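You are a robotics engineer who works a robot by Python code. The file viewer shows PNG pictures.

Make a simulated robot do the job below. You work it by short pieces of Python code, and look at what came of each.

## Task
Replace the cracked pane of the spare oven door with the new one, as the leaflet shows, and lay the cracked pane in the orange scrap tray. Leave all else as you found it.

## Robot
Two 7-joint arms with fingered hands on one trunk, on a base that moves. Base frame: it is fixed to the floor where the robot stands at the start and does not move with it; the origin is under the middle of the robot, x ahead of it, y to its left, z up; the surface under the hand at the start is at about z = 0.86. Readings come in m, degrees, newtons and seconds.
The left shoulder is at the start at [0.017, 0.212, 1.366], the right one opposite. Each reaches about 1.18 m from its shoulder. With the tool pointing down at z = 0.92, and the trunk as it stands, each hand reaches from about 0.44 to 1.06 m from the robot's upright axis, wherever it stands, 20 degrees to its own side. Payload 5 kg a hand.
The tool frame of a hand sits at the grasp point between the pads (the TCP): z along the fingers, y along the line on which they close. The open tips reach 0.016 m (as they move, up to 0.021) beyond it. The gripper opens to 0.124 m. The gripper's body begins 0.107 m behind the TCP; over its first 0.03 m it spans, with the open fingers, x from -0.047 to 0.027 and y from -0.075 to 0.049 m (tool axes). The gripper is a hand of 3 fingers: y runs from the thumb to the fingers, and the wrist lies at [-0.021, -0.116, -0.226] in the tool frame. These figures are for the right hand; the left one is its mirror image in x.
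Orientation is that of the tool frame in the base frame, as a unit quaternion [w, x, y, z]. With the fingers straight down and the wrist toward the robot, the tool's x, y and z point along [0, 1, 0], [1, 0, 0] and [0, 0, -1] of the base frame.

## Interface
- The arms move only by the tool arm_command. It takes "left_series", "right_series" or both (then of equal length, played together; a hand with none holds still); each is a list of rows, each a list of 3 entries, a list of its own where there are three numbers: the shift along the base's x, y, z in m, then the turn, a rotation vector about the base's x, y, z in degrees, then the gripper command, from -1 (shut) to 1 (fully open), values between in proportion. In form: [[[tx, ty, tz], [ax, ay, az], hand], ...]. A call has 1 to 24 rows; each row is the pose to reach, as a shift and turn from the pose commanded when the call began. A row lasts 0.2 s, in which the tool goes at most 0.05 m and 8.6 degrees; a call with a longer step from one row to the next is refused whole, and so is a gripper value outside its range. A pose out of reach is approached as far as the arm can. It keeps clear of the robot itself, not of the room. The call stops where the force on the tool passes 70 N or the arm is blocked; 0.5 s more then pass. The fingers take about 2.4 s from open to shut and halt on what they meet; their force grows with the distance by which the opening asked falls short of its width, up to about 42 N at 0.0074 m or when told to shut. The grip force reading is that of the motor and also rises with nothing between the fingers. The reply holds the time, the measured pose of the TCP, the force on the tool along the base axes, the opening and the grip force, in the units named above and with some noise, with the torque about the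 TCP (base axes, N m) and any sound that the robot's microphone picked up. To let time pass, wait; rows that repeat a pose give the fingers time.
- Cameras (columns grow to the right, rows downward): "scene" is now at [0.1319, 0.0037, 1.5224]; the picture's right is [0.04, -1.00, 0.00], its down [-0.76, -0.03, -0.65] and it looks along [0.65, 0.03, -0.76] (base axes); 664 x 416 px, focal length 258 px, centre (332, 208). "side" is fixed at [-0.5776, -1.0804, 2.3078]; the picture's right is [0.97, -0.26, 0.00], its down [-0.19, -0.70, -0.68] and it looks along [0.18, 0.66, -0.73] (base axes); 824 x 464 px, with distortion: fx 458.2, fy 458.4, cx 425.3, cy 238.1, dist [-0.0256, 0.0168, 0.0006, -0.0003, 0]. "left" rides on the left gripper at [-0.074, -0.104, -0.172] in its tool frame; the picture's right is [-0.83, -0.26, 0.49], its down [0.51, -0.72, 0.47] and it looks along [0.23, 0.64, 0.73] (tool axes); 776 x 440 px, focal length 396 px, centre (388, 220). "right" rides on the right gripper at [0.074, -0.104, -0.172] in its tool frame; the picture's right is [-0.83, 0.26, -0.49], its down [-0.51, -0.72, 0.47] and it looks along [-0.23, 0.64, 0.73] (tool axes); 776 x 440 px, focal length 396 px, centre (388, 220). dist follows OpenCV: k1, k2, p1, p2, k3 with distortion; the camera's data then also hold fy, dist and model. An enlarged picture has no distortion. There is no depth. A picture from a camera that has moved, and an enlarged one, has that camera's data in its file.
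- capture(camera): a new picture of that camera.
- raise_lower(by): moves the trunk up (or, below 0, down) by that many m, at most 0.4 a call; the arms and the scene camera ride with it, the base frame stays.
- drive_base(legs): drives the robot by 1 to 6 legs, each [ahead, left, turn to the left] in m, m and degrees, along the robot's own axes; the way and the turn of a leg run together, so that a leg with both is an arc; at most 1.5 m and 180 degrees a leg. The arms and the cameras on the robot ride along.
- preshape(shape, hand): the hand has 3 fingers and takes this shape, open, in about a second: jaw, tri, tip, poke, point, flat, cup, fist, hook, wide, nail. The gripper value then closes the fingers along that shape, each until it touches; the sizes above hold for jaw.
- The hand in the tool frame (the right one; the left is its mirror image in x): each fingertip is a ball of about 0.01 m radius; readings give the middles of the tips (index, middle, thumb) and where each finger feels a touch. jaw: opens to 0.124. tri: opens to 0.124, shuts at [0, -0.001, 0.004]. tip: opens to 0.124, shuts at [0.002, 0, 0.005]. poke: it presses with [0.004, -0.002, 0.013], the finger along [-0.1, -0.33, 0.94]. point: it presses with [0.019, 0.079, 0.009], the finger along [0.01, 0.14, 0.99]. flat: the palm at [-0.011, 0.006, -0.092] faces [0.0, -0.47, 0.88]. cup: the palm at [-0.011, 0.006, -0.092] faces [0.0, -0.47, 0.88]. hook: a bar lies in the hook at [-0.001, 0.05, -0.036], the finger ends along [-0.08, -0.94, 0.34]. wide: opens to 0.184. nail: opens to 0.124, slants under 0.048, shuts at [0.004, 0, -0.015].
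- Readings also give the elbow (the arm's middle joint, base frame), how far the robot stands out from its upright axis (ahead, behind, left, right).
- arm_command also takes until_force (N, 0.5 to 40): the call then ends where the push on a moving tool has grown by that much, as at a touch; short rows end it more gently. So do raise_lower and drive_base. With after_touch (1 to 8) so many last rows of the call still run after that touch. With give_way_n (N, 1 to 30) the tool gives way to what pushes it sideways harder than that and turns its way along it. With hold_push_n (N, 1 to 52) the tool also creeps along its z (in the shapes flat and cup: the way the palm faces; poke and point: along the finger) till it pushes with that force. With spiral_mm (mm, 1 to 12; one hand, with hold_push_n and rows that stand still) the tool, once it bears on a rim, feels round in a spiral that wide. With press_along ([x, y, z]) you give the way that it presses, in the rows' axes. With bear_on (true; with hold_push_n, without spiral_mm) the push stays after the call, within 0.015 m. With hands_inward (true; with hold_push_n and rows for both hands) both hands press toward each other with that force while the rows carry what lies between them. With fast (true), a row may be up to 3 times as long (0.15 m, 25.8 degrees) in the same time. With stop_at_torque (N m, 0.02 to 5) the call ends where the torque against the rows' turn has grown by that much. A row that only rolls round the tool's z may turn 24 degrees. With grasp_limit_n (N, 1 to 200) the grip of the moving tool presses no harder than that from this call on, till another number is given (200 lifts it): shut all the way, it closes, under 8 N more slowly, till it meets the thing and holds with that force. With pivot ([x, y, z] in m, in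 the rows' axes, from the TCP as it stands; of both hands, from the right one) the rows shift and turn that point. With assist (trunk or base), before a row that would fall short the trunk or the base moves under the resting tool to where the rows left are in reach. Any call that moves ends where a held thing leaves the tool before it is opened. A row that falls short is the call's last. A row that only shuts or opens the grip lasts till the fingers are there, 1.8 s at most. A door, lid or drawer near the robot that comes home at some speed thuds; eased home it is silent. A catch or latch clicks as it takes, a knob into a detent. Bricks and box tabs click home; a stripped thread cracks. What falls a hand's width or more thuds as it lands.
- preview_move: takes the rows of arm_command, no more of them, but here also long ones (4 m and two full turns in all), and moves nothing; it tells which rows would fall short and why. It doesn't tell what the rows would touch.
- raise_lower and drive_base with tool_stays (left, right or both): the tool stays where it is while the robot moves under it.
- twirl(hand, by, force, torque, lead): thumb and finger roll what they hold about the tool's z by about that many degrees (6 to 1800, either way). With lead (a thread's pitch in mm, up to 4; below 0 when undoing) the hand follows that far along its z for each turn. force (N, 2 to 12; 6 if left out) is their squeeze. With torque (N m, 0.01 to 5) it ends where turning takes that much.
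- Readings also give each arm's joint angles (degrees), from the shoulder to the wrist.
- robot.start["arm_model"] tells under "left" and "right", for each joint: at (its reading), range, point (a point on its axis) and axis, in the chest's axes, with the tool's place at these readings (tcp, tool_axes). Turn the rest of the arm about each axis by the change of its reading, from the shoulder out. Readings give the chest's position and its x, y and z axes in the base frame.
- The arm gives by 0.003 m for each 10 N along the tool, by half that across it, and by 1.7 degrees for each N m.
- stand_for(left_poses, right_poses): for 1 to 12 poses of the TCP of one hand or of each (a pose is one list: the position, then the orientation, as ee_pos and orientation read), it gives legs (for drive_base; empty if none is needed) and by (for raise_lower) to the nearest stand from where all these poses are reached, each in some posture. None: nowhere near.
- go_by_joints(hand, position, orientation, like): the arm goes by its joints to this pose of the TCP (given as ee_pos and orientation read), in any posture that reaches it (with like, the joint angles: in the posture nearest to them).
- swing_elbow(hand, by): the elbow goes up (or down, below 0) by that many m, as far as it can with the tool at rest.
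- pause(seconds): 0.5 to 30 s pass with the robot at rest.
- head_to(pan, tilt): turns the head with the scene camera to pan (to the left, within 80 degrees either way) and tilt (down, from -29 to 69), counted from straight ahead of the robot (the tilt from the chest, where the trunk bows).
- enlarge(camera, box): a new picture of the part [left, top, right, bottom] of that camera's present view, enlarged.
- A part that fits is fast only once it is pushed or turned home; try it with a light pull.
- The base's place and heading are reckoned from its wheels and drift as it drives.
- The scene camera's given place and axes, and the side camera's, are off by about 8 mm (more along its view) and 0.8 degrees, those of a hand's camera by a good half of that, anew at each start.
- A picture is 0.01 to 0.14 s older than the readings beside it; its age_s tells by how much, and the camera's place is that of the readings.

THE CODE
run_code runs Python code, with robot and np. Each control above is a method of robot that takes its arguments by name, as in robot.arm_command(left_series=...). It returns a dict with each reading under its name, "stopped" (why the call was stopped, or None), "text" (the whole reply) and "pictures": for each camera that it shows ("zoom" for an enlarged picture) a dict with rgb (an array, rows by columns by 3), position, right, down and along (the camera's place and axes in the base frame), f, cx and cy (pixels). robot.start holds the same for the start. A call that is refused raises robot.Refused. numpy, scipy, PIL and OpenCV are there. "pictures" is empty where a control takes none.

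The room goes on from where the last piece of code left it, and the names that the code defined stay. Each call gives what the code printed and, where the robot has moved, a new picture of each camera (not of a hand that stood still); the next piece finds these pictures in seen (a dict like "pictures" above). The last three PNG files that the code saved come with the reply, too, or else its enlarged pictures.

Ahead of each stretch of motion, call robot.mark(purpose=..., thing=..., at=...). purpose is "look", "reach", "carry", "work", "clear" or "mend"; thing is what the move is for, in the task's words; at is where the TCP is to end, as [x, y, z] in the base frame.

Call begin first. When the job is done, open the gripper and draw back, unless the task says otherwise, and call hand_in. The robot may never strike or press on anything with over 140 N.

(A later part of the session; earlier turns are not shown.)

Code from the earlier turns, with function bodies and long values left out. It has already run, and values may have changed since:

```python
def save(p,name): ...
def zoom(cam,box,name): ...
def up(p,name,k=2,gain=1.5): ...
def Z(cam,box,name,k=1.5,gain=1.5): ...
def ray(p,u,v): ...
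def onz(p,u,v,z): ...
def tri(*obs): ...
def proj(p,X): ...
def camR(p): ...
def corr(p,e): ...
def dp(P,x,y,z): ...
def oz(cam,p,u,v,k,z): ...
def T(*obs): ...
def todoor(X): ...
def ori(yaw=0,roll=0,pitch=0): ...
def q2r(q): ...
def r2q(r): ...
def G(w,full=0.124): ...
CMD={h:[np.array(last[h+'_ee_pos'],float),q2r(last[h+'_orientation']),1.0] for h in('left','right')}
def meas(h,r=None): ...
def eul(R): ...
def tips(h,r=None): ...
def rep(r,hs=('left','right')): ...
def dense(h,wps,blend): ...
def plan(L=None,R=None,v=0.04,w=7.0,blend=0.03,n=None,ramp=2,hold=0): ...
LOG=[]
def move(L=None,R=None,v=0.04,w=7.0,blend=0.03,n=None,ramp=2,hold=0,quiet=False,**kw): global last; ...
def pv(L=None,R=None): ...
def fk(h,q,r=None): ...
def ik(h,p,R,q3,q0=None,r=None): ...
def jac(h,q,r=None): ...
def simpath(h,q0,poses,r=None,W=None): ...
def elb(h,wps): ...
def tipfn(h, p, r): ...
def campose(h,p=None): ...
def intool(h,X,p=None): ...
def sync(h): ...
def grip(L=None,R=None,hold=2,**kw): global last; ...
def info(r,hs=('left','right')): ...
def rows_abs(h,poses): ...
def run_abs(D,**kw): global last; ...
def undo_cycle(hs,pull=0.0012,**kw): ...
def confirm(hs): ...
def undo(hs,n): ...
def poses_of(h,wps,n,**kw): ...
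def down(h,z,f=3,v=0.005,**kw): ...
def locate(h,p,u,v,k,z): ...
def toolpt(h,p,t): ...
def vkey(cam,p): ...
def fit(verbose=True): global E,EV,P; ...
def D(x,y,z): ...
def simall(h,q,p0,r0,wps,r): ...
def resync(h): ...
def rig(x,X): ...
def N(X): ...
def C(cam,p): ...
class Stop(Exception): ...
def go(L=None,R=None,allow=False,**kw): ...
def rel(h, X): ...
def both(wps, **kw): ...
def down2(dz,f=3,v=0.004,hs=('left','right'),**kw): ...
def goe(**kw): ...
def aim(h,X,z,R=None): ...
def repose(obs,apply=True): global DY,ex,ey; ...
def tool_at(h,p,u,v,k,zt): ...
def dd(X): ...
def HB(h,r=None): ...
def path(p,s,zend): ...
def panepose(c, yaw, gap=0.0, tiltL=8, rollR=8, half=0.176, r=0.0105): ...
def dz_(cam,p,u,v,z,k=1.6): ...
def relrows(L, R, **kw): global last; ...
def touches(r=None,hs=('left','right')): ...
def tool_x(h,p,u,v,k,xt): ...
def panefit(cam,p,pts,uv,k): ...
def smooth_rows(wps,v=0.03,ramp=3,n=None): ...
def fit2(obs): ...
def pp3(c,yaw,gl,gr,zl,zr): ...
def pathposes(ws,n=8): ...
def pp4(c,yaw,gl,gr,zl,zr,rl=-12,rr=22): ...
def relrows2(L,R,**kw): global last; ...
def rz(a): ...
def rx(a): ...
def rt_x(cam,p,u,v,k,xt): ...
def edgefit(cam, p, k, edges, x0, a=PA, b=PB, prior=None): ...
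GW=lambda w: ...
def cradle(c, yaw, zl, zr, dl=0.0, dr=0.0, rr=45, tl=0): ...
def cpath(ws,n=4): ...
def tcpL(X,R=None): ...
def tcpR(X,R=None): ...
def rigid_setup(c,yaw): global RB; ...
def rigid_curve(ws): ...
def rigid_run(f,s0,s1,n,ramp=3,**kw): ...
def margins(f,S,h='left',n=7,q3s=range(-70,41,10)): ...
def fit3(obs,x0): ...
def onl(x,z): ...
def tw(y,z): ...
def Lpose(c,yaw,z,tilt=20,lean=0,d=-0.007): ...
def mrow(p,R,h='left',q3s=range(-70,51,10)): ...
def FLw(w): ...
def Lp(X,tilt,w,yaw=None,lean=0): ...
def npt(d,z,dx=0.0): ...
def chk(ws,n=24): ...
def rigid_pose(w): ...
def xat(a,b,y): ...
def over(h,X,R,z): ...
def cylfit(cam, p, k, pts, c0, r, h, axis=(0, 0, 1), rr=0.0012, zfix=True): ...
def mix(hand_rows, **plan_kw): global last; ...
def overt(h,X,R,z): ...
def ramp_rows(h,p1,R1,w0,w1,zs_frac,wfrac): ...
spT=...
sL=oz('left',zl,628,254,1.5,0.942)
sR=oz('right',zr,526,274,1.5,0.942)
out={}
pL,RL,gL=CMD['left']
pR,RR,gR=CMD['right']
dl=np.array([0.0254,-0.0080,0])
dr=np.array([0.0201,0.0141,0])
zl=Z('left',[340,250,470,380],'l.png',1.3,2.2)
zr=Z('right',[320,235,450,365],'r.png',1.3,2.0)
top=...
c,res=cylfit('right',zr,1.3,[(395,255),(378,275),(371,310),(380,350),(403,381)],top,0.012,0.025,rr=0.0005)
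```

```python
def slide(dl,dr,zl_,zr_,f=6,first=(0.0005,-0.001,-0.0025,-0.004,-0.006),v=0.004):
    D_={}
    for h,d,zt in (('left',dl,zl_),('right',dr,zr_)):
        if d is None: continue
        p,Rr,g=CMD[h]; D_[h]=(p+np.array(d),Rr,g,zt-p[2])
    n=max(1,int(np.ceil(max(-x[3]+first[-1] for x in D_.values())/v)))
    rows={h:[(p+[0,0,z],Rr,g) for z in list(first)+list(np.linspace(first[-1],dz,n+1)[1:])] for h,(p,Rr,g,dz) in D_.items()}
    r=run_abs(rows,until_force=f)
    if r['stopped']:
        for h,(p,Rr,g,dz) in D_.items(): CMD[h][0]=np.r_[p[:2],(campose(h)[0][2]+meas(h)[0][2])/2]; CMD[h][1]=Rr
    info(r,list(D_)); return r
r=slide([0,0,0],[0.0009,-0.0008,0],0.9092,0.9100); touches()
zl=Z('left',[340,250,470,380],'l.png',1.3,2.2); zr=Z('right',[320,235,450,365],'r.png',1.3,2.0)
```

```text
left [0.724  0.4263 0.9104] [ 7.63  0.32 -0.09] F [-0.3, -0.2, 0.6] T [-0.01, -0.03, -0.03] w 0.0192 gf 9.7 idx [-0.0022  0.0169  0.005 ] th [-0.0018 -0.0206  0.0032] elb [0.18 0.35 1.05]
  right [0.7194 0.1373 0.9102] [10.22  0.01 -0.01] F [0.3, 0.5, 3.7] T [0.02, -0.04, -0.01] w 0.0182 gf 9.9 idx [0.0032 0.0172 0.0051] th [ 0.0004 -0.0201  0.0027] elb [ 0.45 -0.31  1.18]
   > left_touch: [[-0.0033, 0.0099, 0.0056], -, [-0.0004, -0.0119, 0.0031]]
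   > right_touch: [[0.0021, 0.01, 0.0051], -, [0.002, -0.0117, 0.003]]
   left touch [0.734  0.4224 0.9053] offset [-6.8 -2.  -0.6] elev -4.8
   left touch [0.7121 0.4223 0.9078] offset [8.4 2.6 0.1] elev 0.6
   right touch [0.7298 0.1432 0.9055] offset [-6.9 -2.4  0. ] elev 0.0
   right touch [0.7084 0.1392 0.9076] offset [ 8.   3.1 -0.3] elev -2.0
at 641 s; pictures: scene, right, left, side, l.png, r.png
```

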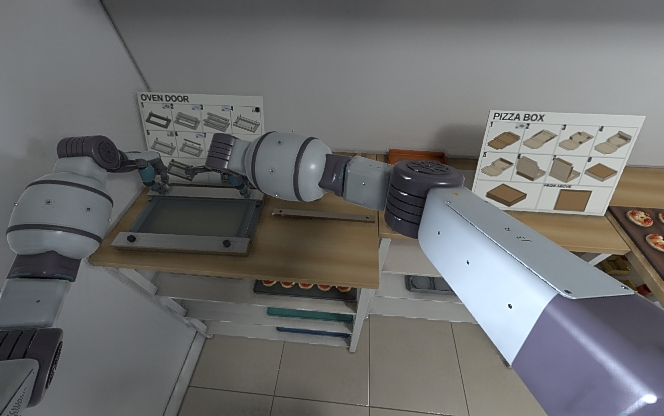

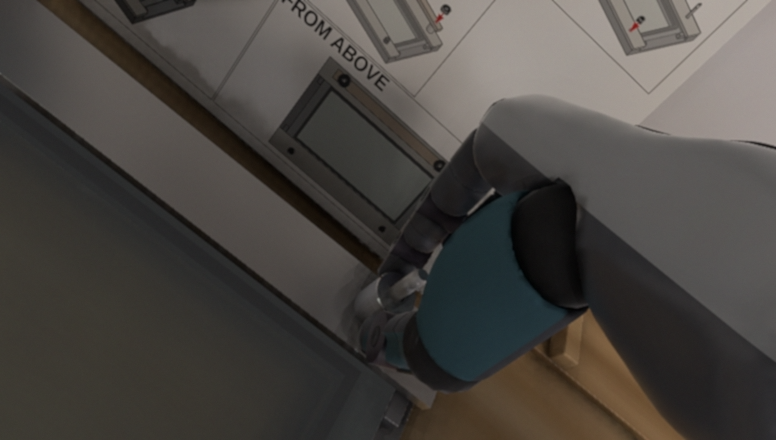

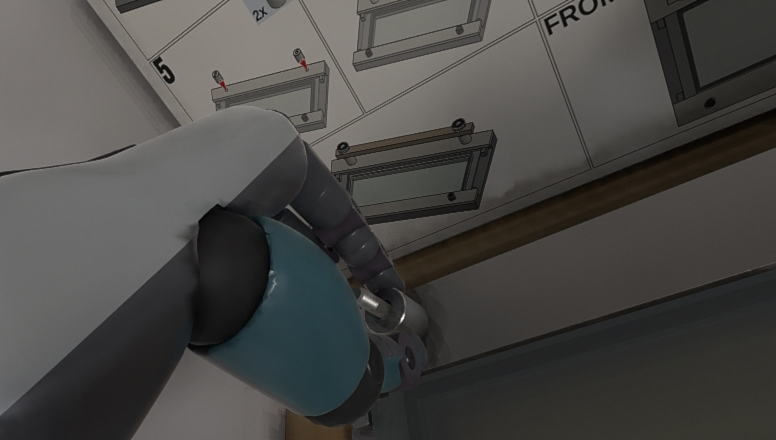

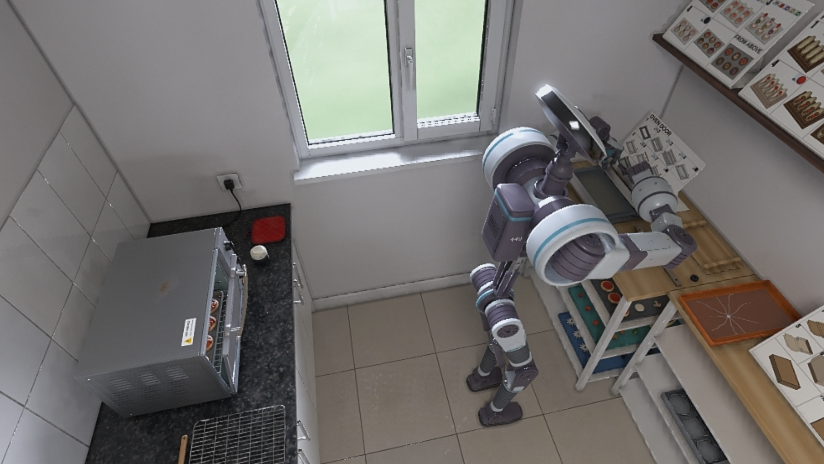

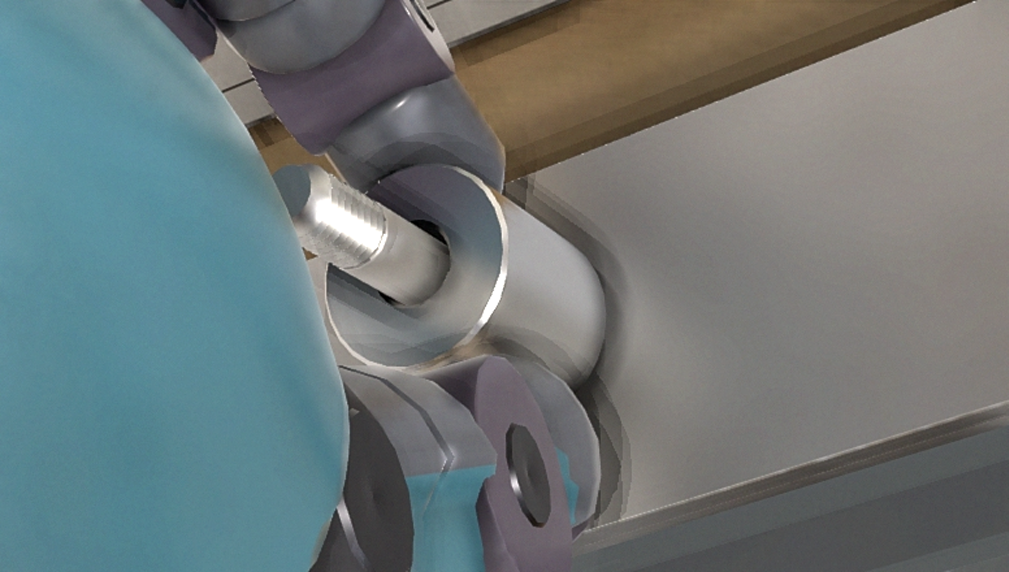

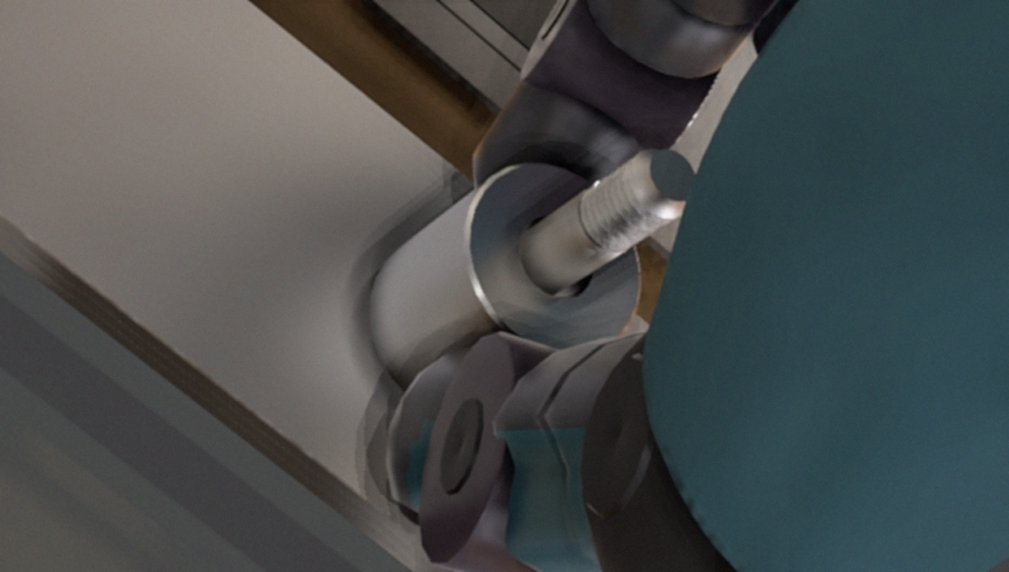

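```python
for i,r in enumerate(LOG[:38]):
    if r.get('left_touch') and r.get('right_touch'): print(i,r['clock'],np.round(r['left_ee_pos'],4),r['left_touch'],r['left_grip_width'],r['left_gripper_force'],'|',np.round(r['right_ee_pos'],4),r['right_touch'],r['right_grip_width'])
pL,RL,gL=CMD['left']; pR,RR,gR=CMD['right']
robot.mark(purpose='clear',thing='spacers',at=[pL[0],pL[1],0.965])
g=G(0.044)
seq=[(0,g),(0.004,g),(0.016,g),(0.032,g),(0.047,g),(0.055,g)]
HY=-3.0; RHL=ori(HY,10,0); RHR=ori(HY,0,0)
tl=np.array([0.6640,0.0376,0.902]); tr=np.array([0.6485,-0.2730,0.902])
r=run_abs({h:[(p+[0,0,z],Rr,gg) for z,gg in seq[:2]] for h,p,Rr in (('left',pL,RL),('right',pR,RR))})
Lw=[(np.r_[pL[:2],0.962],RL,g),(np.array([0.685,0.30,0.975]),ori(4,3,0),g),(tl+[0.003,0.035,0.035],RHL,g),(tl,RHL,g)]
Rw=[(np.r_[pR[:2],0.962],RR,g),(np.array([0.68,0.0,0.975]),ori(5,0,0),g),(tr+[0.003,0.035,0.035],RHR,g),(tr,RHR,g)]
robot.mark(purpose='reach',thing='handle',at=[tl[0],tl[1],0.877])
r=goe(L=Lw,R=Rw,v=[0.022,0.04,0.04,0.02],blend=0.012)
zl=Z('left',[340,240,520,410],'l.png',1.5,2.0); zr=Z('right',[270,230,450,400],'r.png',1.5,1.8)
for h in ('left','right'): print(h,CMD[h][0],meas(h)[0],campose(h)[0])
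```

```text
5 61.5 [0.7194 0.4225 0.9469] [[-0.0008, 0.0141, 0.0048], None, [0.001, -0.0151, 0.0031]] 0.0235 12.5 | [0.7102 0.1448 0.9457] [[-0.0003, 0.0143, 0.0028], None, [-0.0007, -0.015, 0.0031]] 0.026
6 65.3 [0.7184 0.4231 0.9478] [[-0.003, 0.0149, 0.0058], None, [-0.0018, -0.0142, 0.0033]] 0.0231 11.8 | [0.706  0.1449 0.9469] [[0.0012, 0.0126, 0.0036], None, [0.0004, -0.0167, 0.0019]] 0.0264
7 71.0 [0.7196 0.4234 0.9476] [[-0.0019, 0.0152, 0.0046], None, [-0.0001, -0.0141, 0.003]] 0.0244 11.6 | [0.7057 0.1424 0.9482] [[0.0008, 0.0133, 0.0053], None, [0.0005, -0.0143, 0.0038]] 0.0249
8 78.0 [0.7192 0.4227 0.9474] [[-0.0016, 0.0138, 0.005], None, [-0.0004, -0.0153, 0.0027]] 0.025 12.1 | [0.7076 0.1426 0.9489] [[0.0017, 0.0139, 0.005], None, [0.0032, -0.0145, 0.0039]] 0.0231
9 83.8 [0.7206 0.4231 0.9488] [[-0.0011, 0.0137, 0.0047], None, [-0.0011, -0.0147, 0.0025]] 0.0255 11.7 | [0.706  0.1424 0.9486] [[0.0013, 0.0137, 0.0048], None, [0.0009, -0.0147, 0.0037]] 0.0255
10 89.9 [0.721  0.4235 0.9492] [[-0.001, 0.014, 0.0047], None, [0.0003, -0.0149, 0.0047]] 0.0232 12.4 | [0.7069 0.1445 0.9511] [[0.0027, 0.014, 0.0046], None, [-0.0003, -0.0151, 0.0034]] 0.0223
11 97.0 [0.7196 0.4249 0.9494] [[0.0005, 0.0137, 0.0053], None, [0.0014, -0.0153, 0.0044]] 0.0234 12.3 | [0.7069 0.1442 0.9516] [[0.0003, 0.0144, 0.0051], None, [-0.0002, -0.0149, 0.0041]] 0.022
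12 103.6 [0.7199 0.4242 0.9508] [[-0.0011, 0.0142, 0.0052], None, [0.0005, -0.0148, 0.004]] 0.0244 11.9 | [0.7065 0.1442 0.9514] [[0.0003, 0.0142, 0.0048], None, [-0.0007, -0.0157, 0.0039]] 0.0232
13 111.4 [0.7195 0.4239 0.9512] [[-0.0018, 0.0137, 0.006], None, [-0.0008, -0.0148, 0.0039]] 0.0239 12.1 | [0.7061 0.144  0.954 ] [[0.0005, 0.012, 0.0051], None, [-0.0014, -0.0147, 0.0028]] 0.0239
14 112.3 [0.7196 0.4239 0.9512] [[-0.0026, 0.0142, 0.0047], None, [-0.0002, -0.0143, 0.0044]] 0.0238 11.9 | [0.7049 0.1443 0.9544] [[0.0004, 0.0124, 0.005], None, [-0.0021, -0.015, 0.0036]] 0.0239
15 116.5 [0.7197 0.424  0.9509] [[-0.0018, 0.0141, 0.004], None, [-0.0004, -0.0148, 0.0039]] 0.023 11.8 | [ 0.7229 -0.2583  0.8965] [[0.0002, 0.0127, 0.0047], None, [-0.0025, -0.0154, 0.0031]] 0.0236
16 118.3 [0.7194 0.4241 0.9504] [[-0.0022, 0.014, 0.0048], None, [-0.0002, -0.0152, 0.0046]] 0.023 12.1 | [ 0.7242 -0.2589  0.877 ] [[0.0008, 0.0129, 0.0059], None, [-0.0019, -0.0152, 0.0022]] 0.0235
29 162.6 [0.7219 0.4351 0.9323] [[-0.0019, 0.0112, 0.0037], None, [-0.0005, -0.0115, 0.0032]] 0.0221 14.4 | [0.709  0.1249 0.9333] [[0.0018, 0.0109, 0.0049], None, [0.0, -0.0104, 0.0034]] 0.0202
30 164.4 [0.7224 0.4353 0.9722] [[-0.0024, 0.0105, 0.0032], None, [-0.0002, -0.0107, 0.0032]] 0.0216 14.9 | [0.7091 0.123  0.9709] [[0.0022, 0.011, 0.0046], None, [-0.0004, -0.0117, 0.0026]] 0.0202
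31 168.2 [0.6625 0.0369 0.8852] [[-0.0018, 0.0107, 0.004], None, [-0.0005, -0.0107, 0.0023]] 0.0216 15.2 | [ 0.6495 -0.2735  0.8859] [[0.0026, 0.0105, 0.0048], None, [-0.0005, -0.0113, 0.0029]] 0.0202
32 169.6 [0.6631 0.0377 0.877 ] [[-0.0028, 0.0119, 0.0049], None, [0.0007, -0.0114, 0.003]] 0.0216 14.5 | [ 0.6494 -0.2727  0.8766] [[0.0029, 0.0099, 0.0053], None, [0.0001, -0.011, 0.0026]] 0.0204
36 178.1 [0.7212 0.4197 0.9128] [[-0.0029, 0.0105, 0.0046], None, [0.001, -0.0114, 0.0032]] 0.0197 9.5 | [0.711  0.1376 0.9138] [[0.0007, 0.0115, 0.0048], None, [0.0025, -0.011, 0.0027]] 0.0192
37 180.2 [0.723  0.419  0.9788] [[-0.0033, 0.0112, 0.0048], None, [0.0008, -0.0116, 0.0028]] 0.0198 10.1 | [0.7109 0.1381 0.9798] [[0.0007, 0.0111, 0.0042], None, [0.0015, -0.0117, 0.0033]] 0.0192
  left [0.6634 0.0379 0.899 ] [-3.5   9.94 -0.11] F [0.2, 0.2, -0.8] T [-0.06, -0.01, 0.04] w 0.0448 gf 0.0 idx [-0.0015  0.0319  0.005 ] th [ 0.0002 -0.034   0.0026] elb [0.18 0.23 0.96]
  right [ 0.6481 -0.2733  0.9   ] [-2.89 -0.04  0.32] F [-0.2, 0.6, 0.1] T [0.0, 0.0, -0.01] w 0.0433 gf 0.1 idx [0.0008 0.0318 0.0054] th [ 0.0008 -0.0326  0.003 ] elb [ 0.35 -0.69  1.19]
left [0.664  0.0376 0.902 ] [0.6619 0.0379 0.9007] [0.6634 0.0379 0.899 ]
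right [ 0.6485 -0.273   0.902 ] [ 0.6478 -0.2716  0.9012] [ 0.6481 -0.2733  0.9   ]
at 647 s; pictures: scene, right, left, side, l.png, r.png
```

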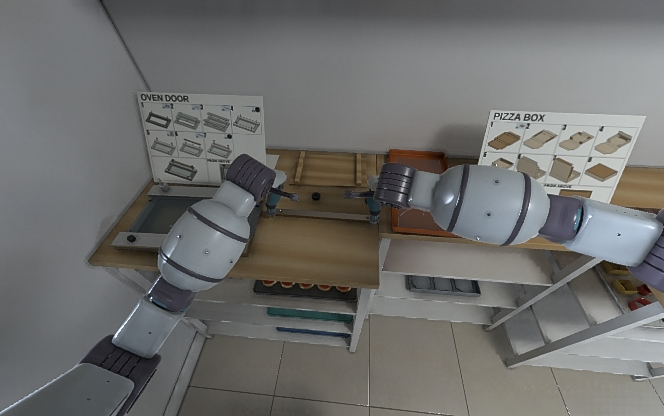

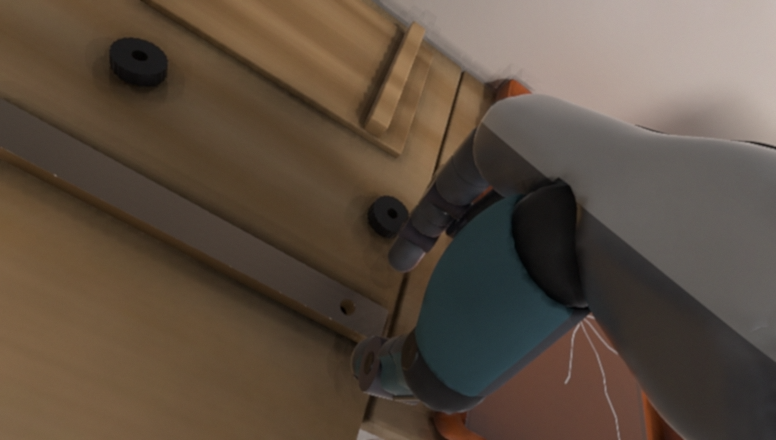

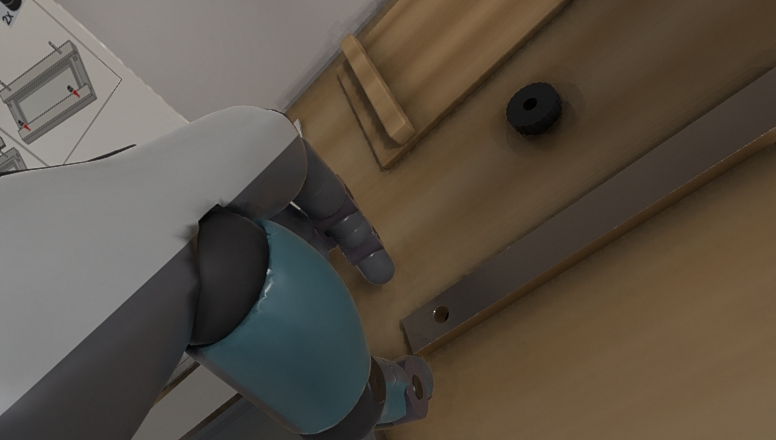

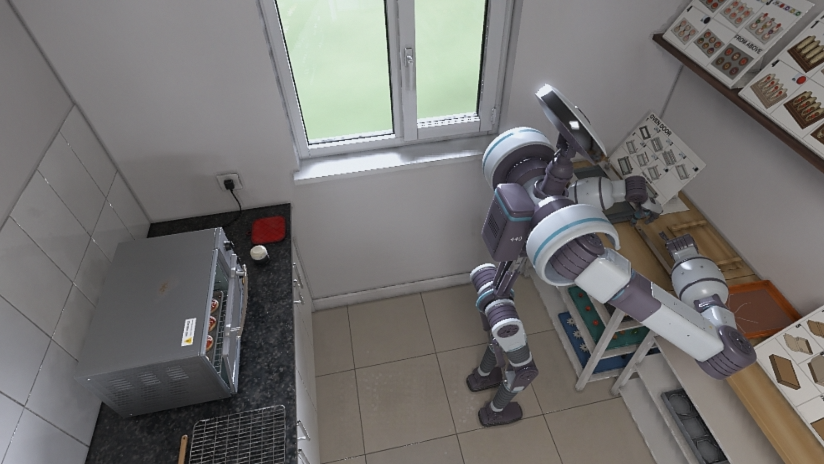

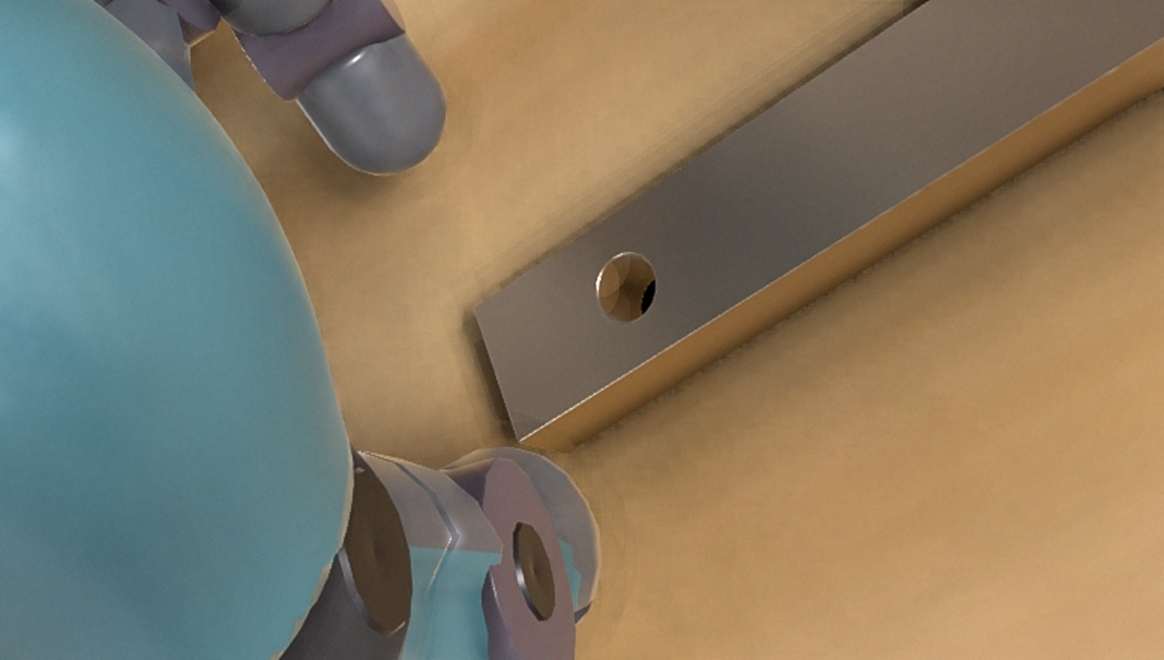

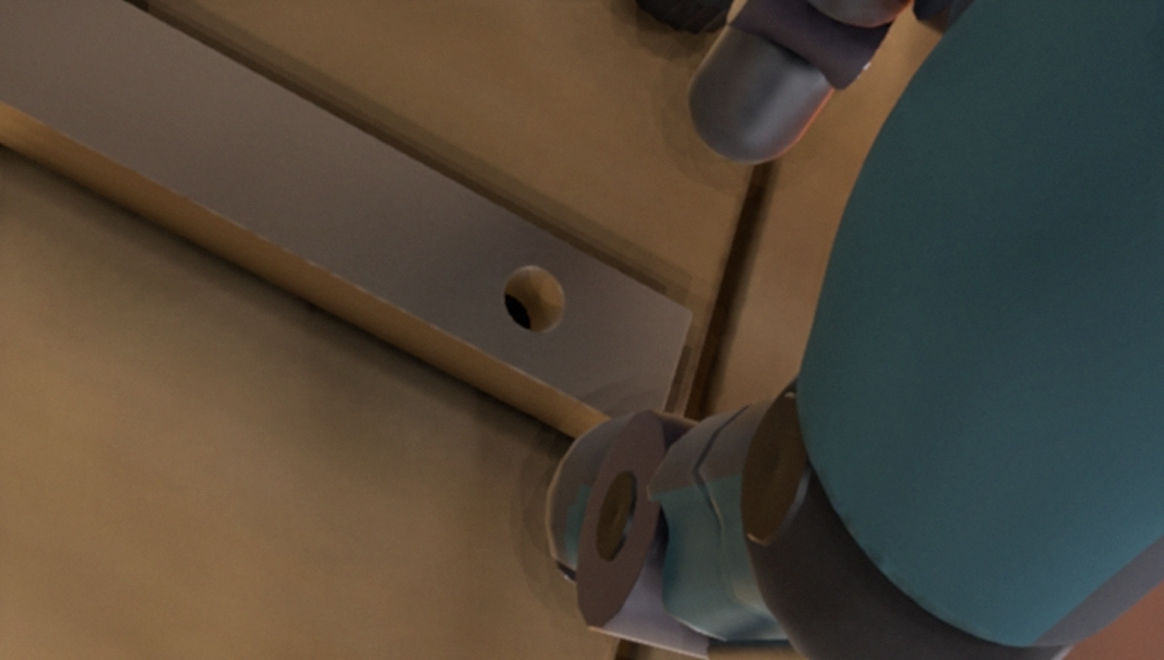

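```python
hL=oz('left',zl,626,287,1.5,0.871); hR=oz('right',zr,534,298,1.5,0.871); u=(hL-hR)/np.linalg.norm(hL-hR); HY=-np.degrees(np.arctan2(u[0],u[1])); print(hL,hR,np.linalg.norm(hL-hR),HY)
RHL=ori(HY,10,0); RHR=ori(HY,0,0)
tl=overt('left',rel('left',hL+u*0.0135),RHL,0.8825); tr=overt('right',rel('right',hR-u*0.0135),RHR,0.8820)
r=goe(L=[(tl,RHL)],R=[(tr,RHR)],v=0.008,ramp=1)
r=down2(0.008,f=2,v=0.002); touches()
for h in ('left','right'): print(h,CMD[h][0],meas(h)[0],campose(h)[0])
```

```text
[0.6618 0.0223 0.871 ] [ 0.6467 -0.2588  0.871 ] 0.281505275261406 -3.0748329469162465
  left [0.6621 0.0369 0.8815] [-3.52  9.93 -0.22] F [-0.1, -0.6, 1.3] T [-0.01, -0.01, 0.0] w 0.0448 gf 0.1 idx [-0.0015  0.0319  0.005 ] th [ 0.0002 -0.034   0.0026] elb [0.18 0.22 0.96]
  right [ 0.6468 -0.2749  0.8795] [-2.84  0.04  0.37] F [-0.7, 0.9, 0.1] T [0.0, -0.01, -0.03] w 0.0433 gf 0.1 idx [0.0008 0.0318 0.0054] th [ 0.0008 -0.0326  0.003 ] elb [ 0.35 -0.68  1.18]
down: stopped in row 4 (right hand): the force on the tool changed by as much as 
  left [0.6642 0.0364 0.8777] [-3.53  9.97 -0.23] F [0.2, 0.3, 0.3] T [0.03, -0.02, 0.01] w 0.0448 gf 0.0 idx [-0.0015  0.0319  0.005 ] th [ 0.0002 -0.034   0.0026] elb [0.18 0.23 0.96]
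  right [ 0.6463 -0.2747  0.8761] [-2.85  0.03  0.24] F [-0.8, 0.0, -0.1] T [0.0, -0.02, 0.02] w 0.0436 gf 0.1 idx [0.0008 0.0318 0.0054] th [ 0.0008 -0.0326  0.003 ] elb [ 0.34 -0.68  1.18]
   > right_touch: [[0.0054, 0.0355, 0.017], -, -]
   right touch [ 0.681  -0.2694  0.8603] offset [  3.9   4.4 -11.6] elev -63.2
left [0.6637 0.0369 0.8788] [0.663  0.0364 0.8798] [0.6642 0.0364 0.8777]
right [ 0.6471 -0.274   0.8768] [ 0.6454 -0.2731  0.8775] [ 0.6463 -0.2747  0.8761]
at 649 s; pictures: scene, right, left, side
```

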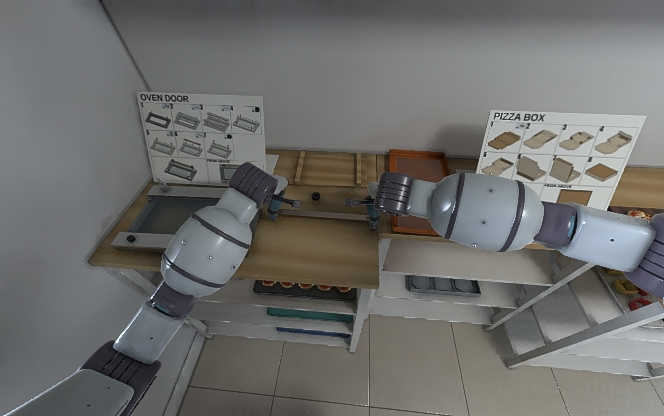

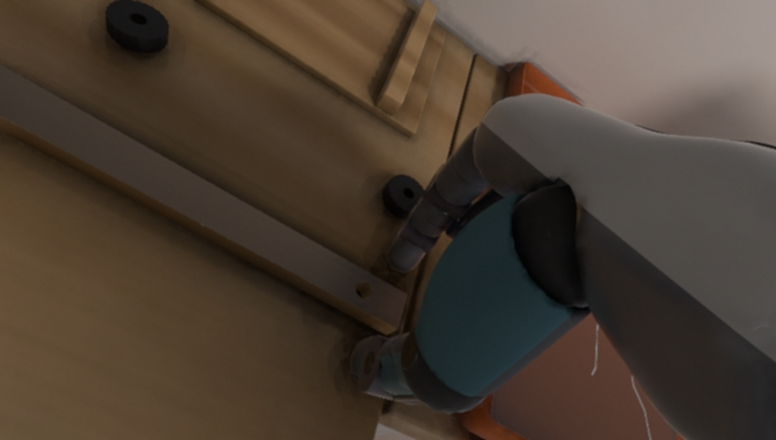

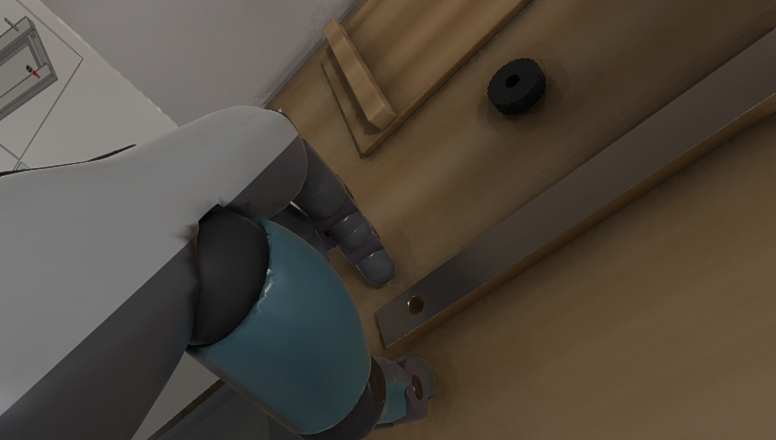

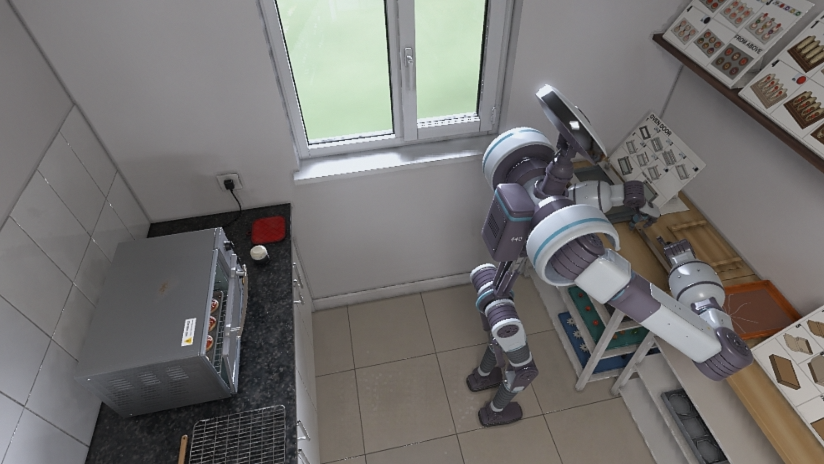

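```python
pL,RL,gL=CMD['left']
r=run_abs({'left':[(pL-[0.001,0,0.0016],RL,G(0.036)),(pL-[0.001,0,0.0016],RL,G(0.008))]+[(pL-[0.001,0,0.0016],RL,G(0.008))]*2,'right':[(CMD['right'][0],CMD['right'][1],G(0.036))]+[(CMD['right'][0],CMD['right'][1],G(0.008))]*3},grasp_limit_n=15); info(r); touches()
zl=Z('left',[340,240,520,410],'l.png',1.5,2.0); zr=Z('right',[270,230,450,400],'r.png',1.5,1.8)
```

```text
left [0.663  0.0375 0.8774] [-3.4   9.94 -0.22] F [0.43, 0.71, 1.4] T [0.04, 0.02, 0.05] w 0.0162 gf 14.9 idx [-0.0031  0.0152  0.0049] th [-0.0001 -0.0195  0.0031] elb [0.18 0.23 0.96]
  right [ 0.6463 -0.2749  0.876 ] [-2.91  0.02  0.31] F [-0.06, -0.79, 0.3] T [0.01, -0.01, -0.03] w 0.0181 gf 15.3 idx [0.0014 0.0155 0.005 ] th [ 0.     -0.0191  0.0023] elb [ 0.34 -0.68  1.18]
   > left_touch: [[-0.003, 0.0094, 0.0057], -, [-0.0013, -0.0121, 0.0058]]
   > right_touch: [[0.0027, 0.0093, 0.0043], -, [0.0, -0.0117, 0.0052]]
   left touch [0.672  0.0346 0.8711] offset [-5.8  0.6 -0.8] elev -7.9
   left touch [0.6506 0.0375 0.8712] offset [ 7.4 -1.1 -2.8] elev -20.8
   right touch [ 0.6547 -0.2711  0.8731] offset [-6.1  1.6  0.7] elev 6.5
   right touch [ 0.6336 -0.2727  0.8722] offset [ 7.4 -0.4 -2.9] elev -21.6
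at 651 s; pictures: scene, right, left, side, l.png, r.png
```

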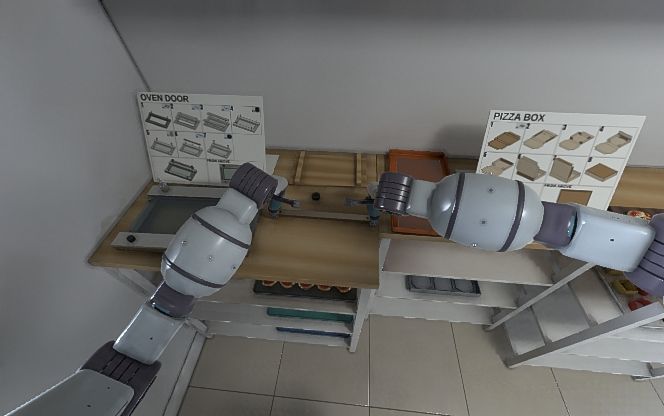

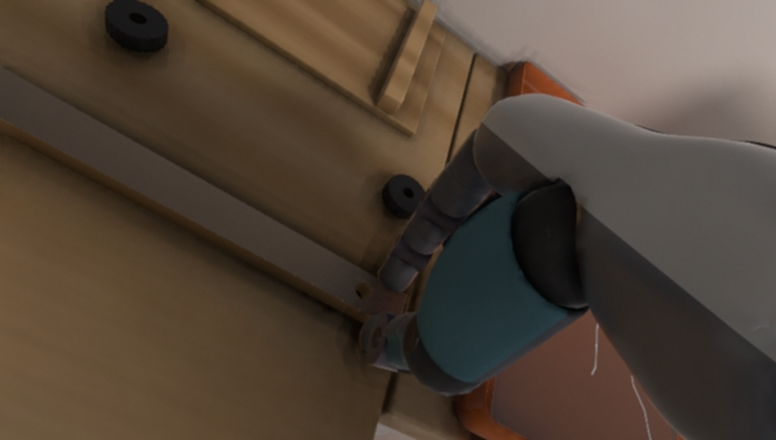

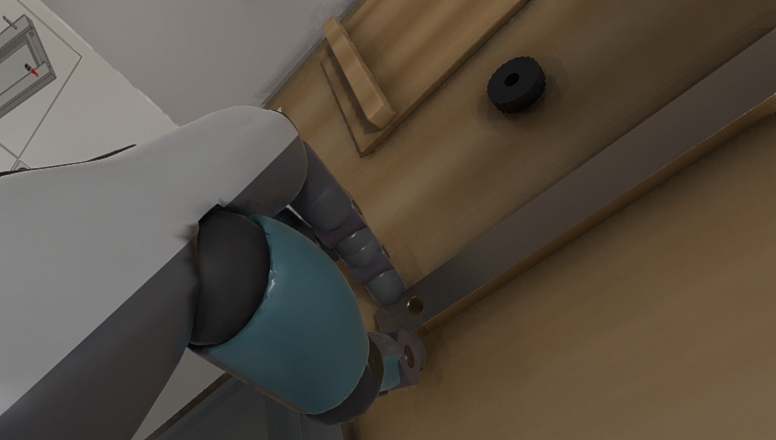

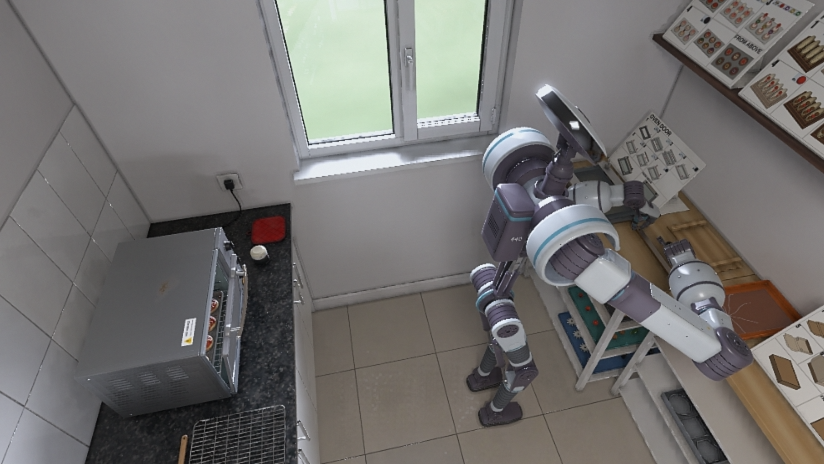

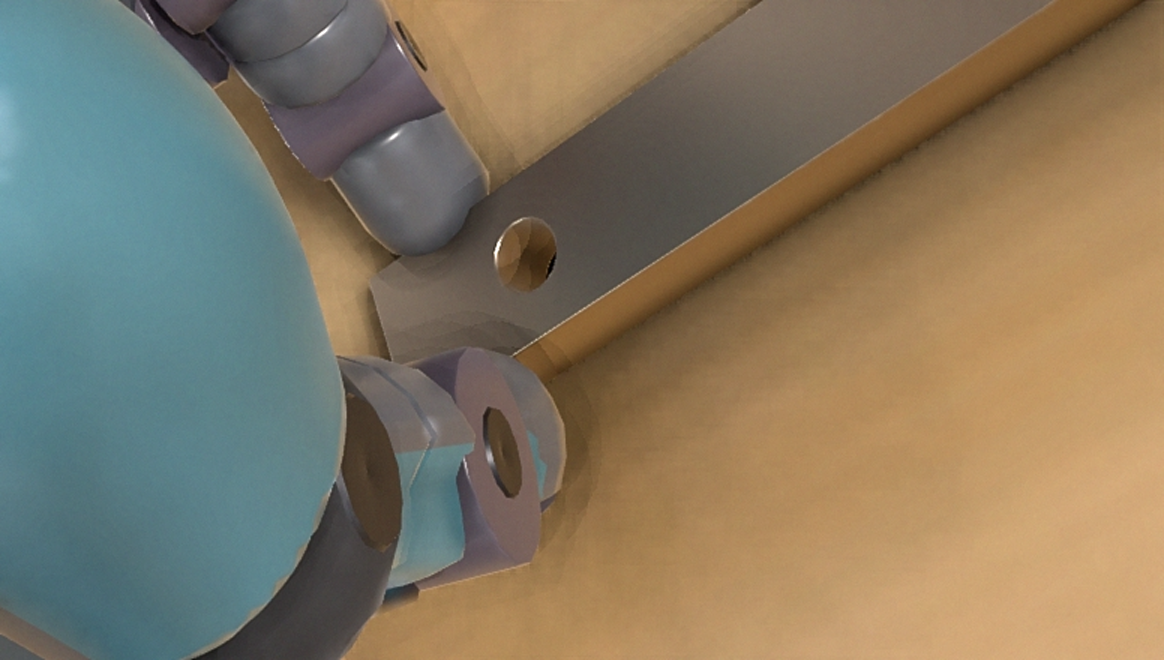

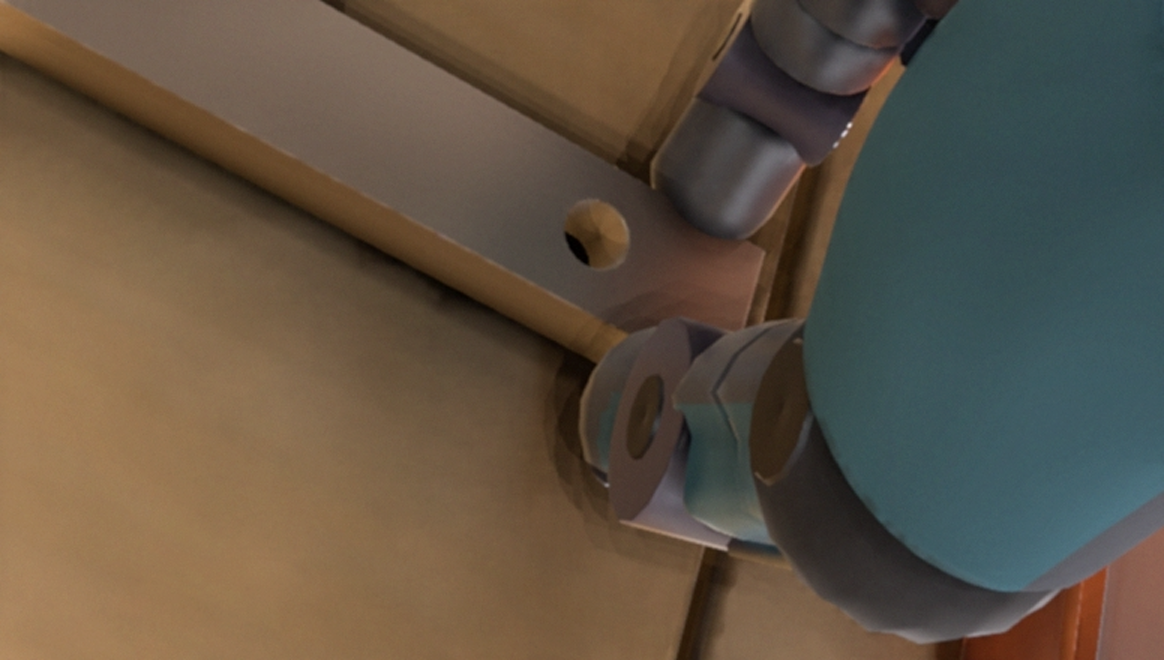

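```python
hT={'left':intool('left',oz('left',zl,526,254,1.5,0.871),zl),'right':intool('right',oz('right',zr,597,234,1.5,0.871),zr)}; print(hT)
robot.mark(purpose='carry',thing='handle',at=(CMD['left'][0]+[0,0,0.015]).tolist())
r=both([(0,0,0.015)],v=0.005,ramp=1,hold=1); touches()
zl=Z('left',[340,240,520,410],'l.png',1.5,2.0); zr=Z('right',[270,230,450,400],'r.png',1.5,1.8)
```

```text
{'left': array([-0.0149, -0.    ,  0.0039]), 'right': array([ 0.0163, -0.0015,  0.005 ])}
STOPPED stopped in row 5 (left hand): the held thing left the tool; the commanded pose is now the measured one
  left [0.662  0.0376 0.8903] [-3.45  9.92 -0.15] F [-0.1, -0.8, -0.8] T [0.02, -0.01, -0.01] w 0.0085 gf 14.9 idx [-0.0047  0.0074  0.0036] th [-0.0001 -0.0101  0.0018] elb [0.18 0.23 0.96]
  right [ 0.6468 -0.2747  0.892 ] [-2.94  0.01  0.23] F [-0.6, -0.1, -0.6] T [0.03, -0.02, -0.03] w 0.0092 gf 15.2 idx [0.0038 0.0084 0.0032] th [ 0.0005 -0.0104  0.002 ] elb [ 0.35 -0.69  1.18]
   > stopped in row 5 (left hand): the held thing left the tool; the commanded pose is now the measured one
Traceback (most recent call last):
  File "code245", line 3, in <module>
    r=both([(0,0,0.015)],v=0.005,ramp=1,hold=1); touches()
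  File "code46", line 3, in both
    return go(L=[(CMD['left'][0]+np.array(w),) for w in wps],R=[(CMD['right'][0]+np.array(w),) for w in wps],**kw)
  File "code42", line 4, in go
    if r['stopped'] and not allow: raise Stop(r['stopped'])
                                   ^^^^^^^^^^^^^^^^^^^^^^^^
Stop: stopped in row 5 (left hand): the held thing left the tool; the commanded pose is now the measured one
at 653 s; pictures: scene, right, left, side
```

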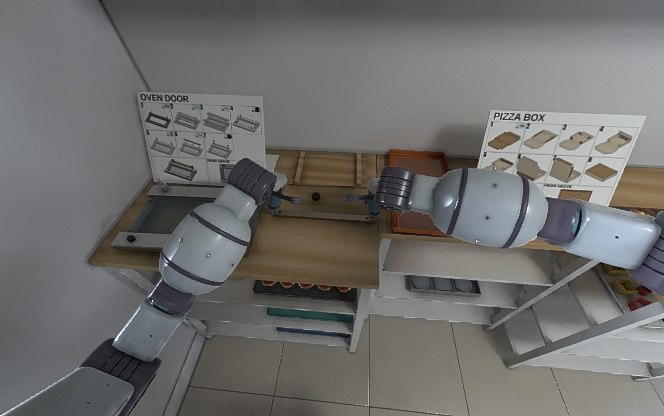

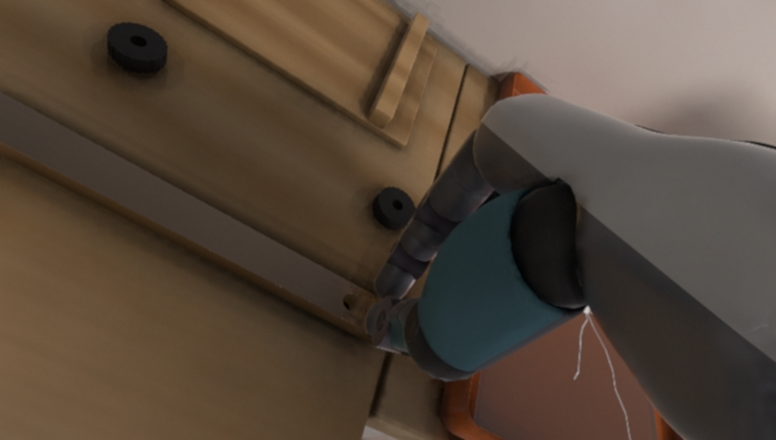

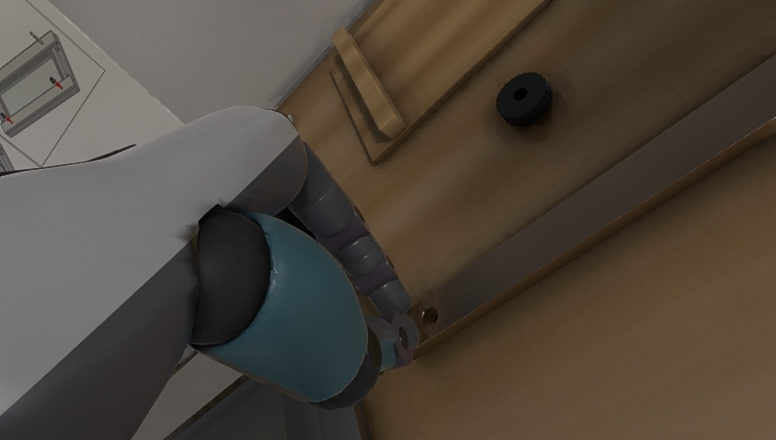

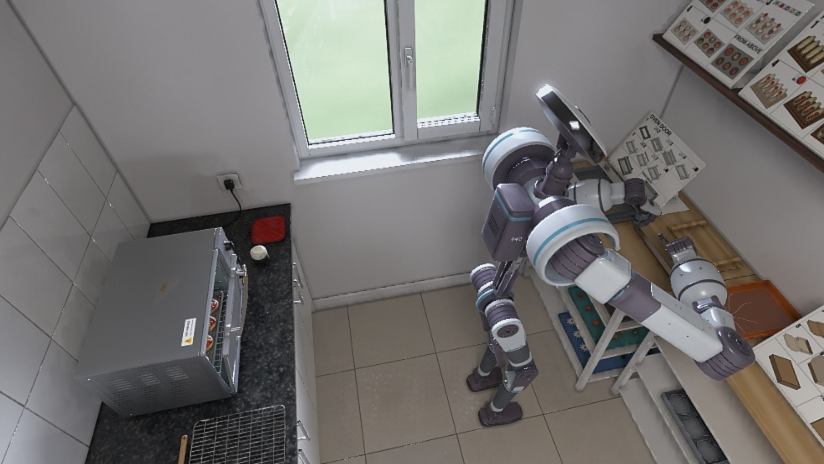

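```python
for h in ('left','right'): resync(h)
RHL=ori(HY,0,-4.5); RHR=ori(HY,0,-4.5)
robot.mark(purpose='mend',thing='handle',at=[0.665,0.039,0.912])
r=goe(L=[(np.array([0.664,0.039,0.912]),RHL)],R=[(np.array([0.648,-0.275,0.912]),RHR)],v=0.015,ramp=1)
for h in ('left','right'):
    r=robot.preshape(shape='nail',hand=h); last=r; CMD[h][2]=1.0
r=grip(L=G(0.034),R=G(0.034),hold=1); info(r)
zl=Z('left',[340,240,520,410],'l.png',1.5,2.0); zr=Z('right',[270,230,450,400],'r.png',1.5,1.8)
```

```text
left [0.6641 0.0389 0.9109] [-3.14 -0.03 -4.27] F [0.2, -0.3, -0.1] T [0.01, -0.02, 0.03] w 0.0085 gf 0.2 idx [-0.0028  0.0135  0.0049] th [-0.0004 -0.014   0.0028] elb [0.16 0.24 0.96]
  right [ 0.6488 -0.2758  0.9104] [-2.84 -0.06 -4.28] F [-0.1, -0.3, 0.1] T [-0.01, 0.0, 0.01] w 0.0067 gf 0.1 idx [0.0031 0.0132 0.0053] th [-0.0001 -0.0138  0.0045] elb [ 0.34 -0.7   1.19]
  left [0.6638 0.0388 0.9109] [-3.13  0.04 -4.27] F [-0.06, -0.09, -0.02] T [0.01, 0.0, 0.01] w 0.034 gf 0.1 idx [-0.0041  0.0274 -0.0146] th [-0.0029 -0.027  -0.0172] elb [0.16 0.24 0.96]
  right [ 0.6484 -0.2756  0.9106] [-2.81 -0.07 -4.26] F [0.11, -0.08, -0.09] T [-0.01, -0.04, -0.02] w 0.0346 gf 0.0 idx [ 0.0037  0.0272 -0.0142] th [ 0.0034 -0.0283 -0.0172] elb [ 0.34 -0.7   1.19]
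at 659 s; pictures: scene, right, left, side, l.png, r.png
```

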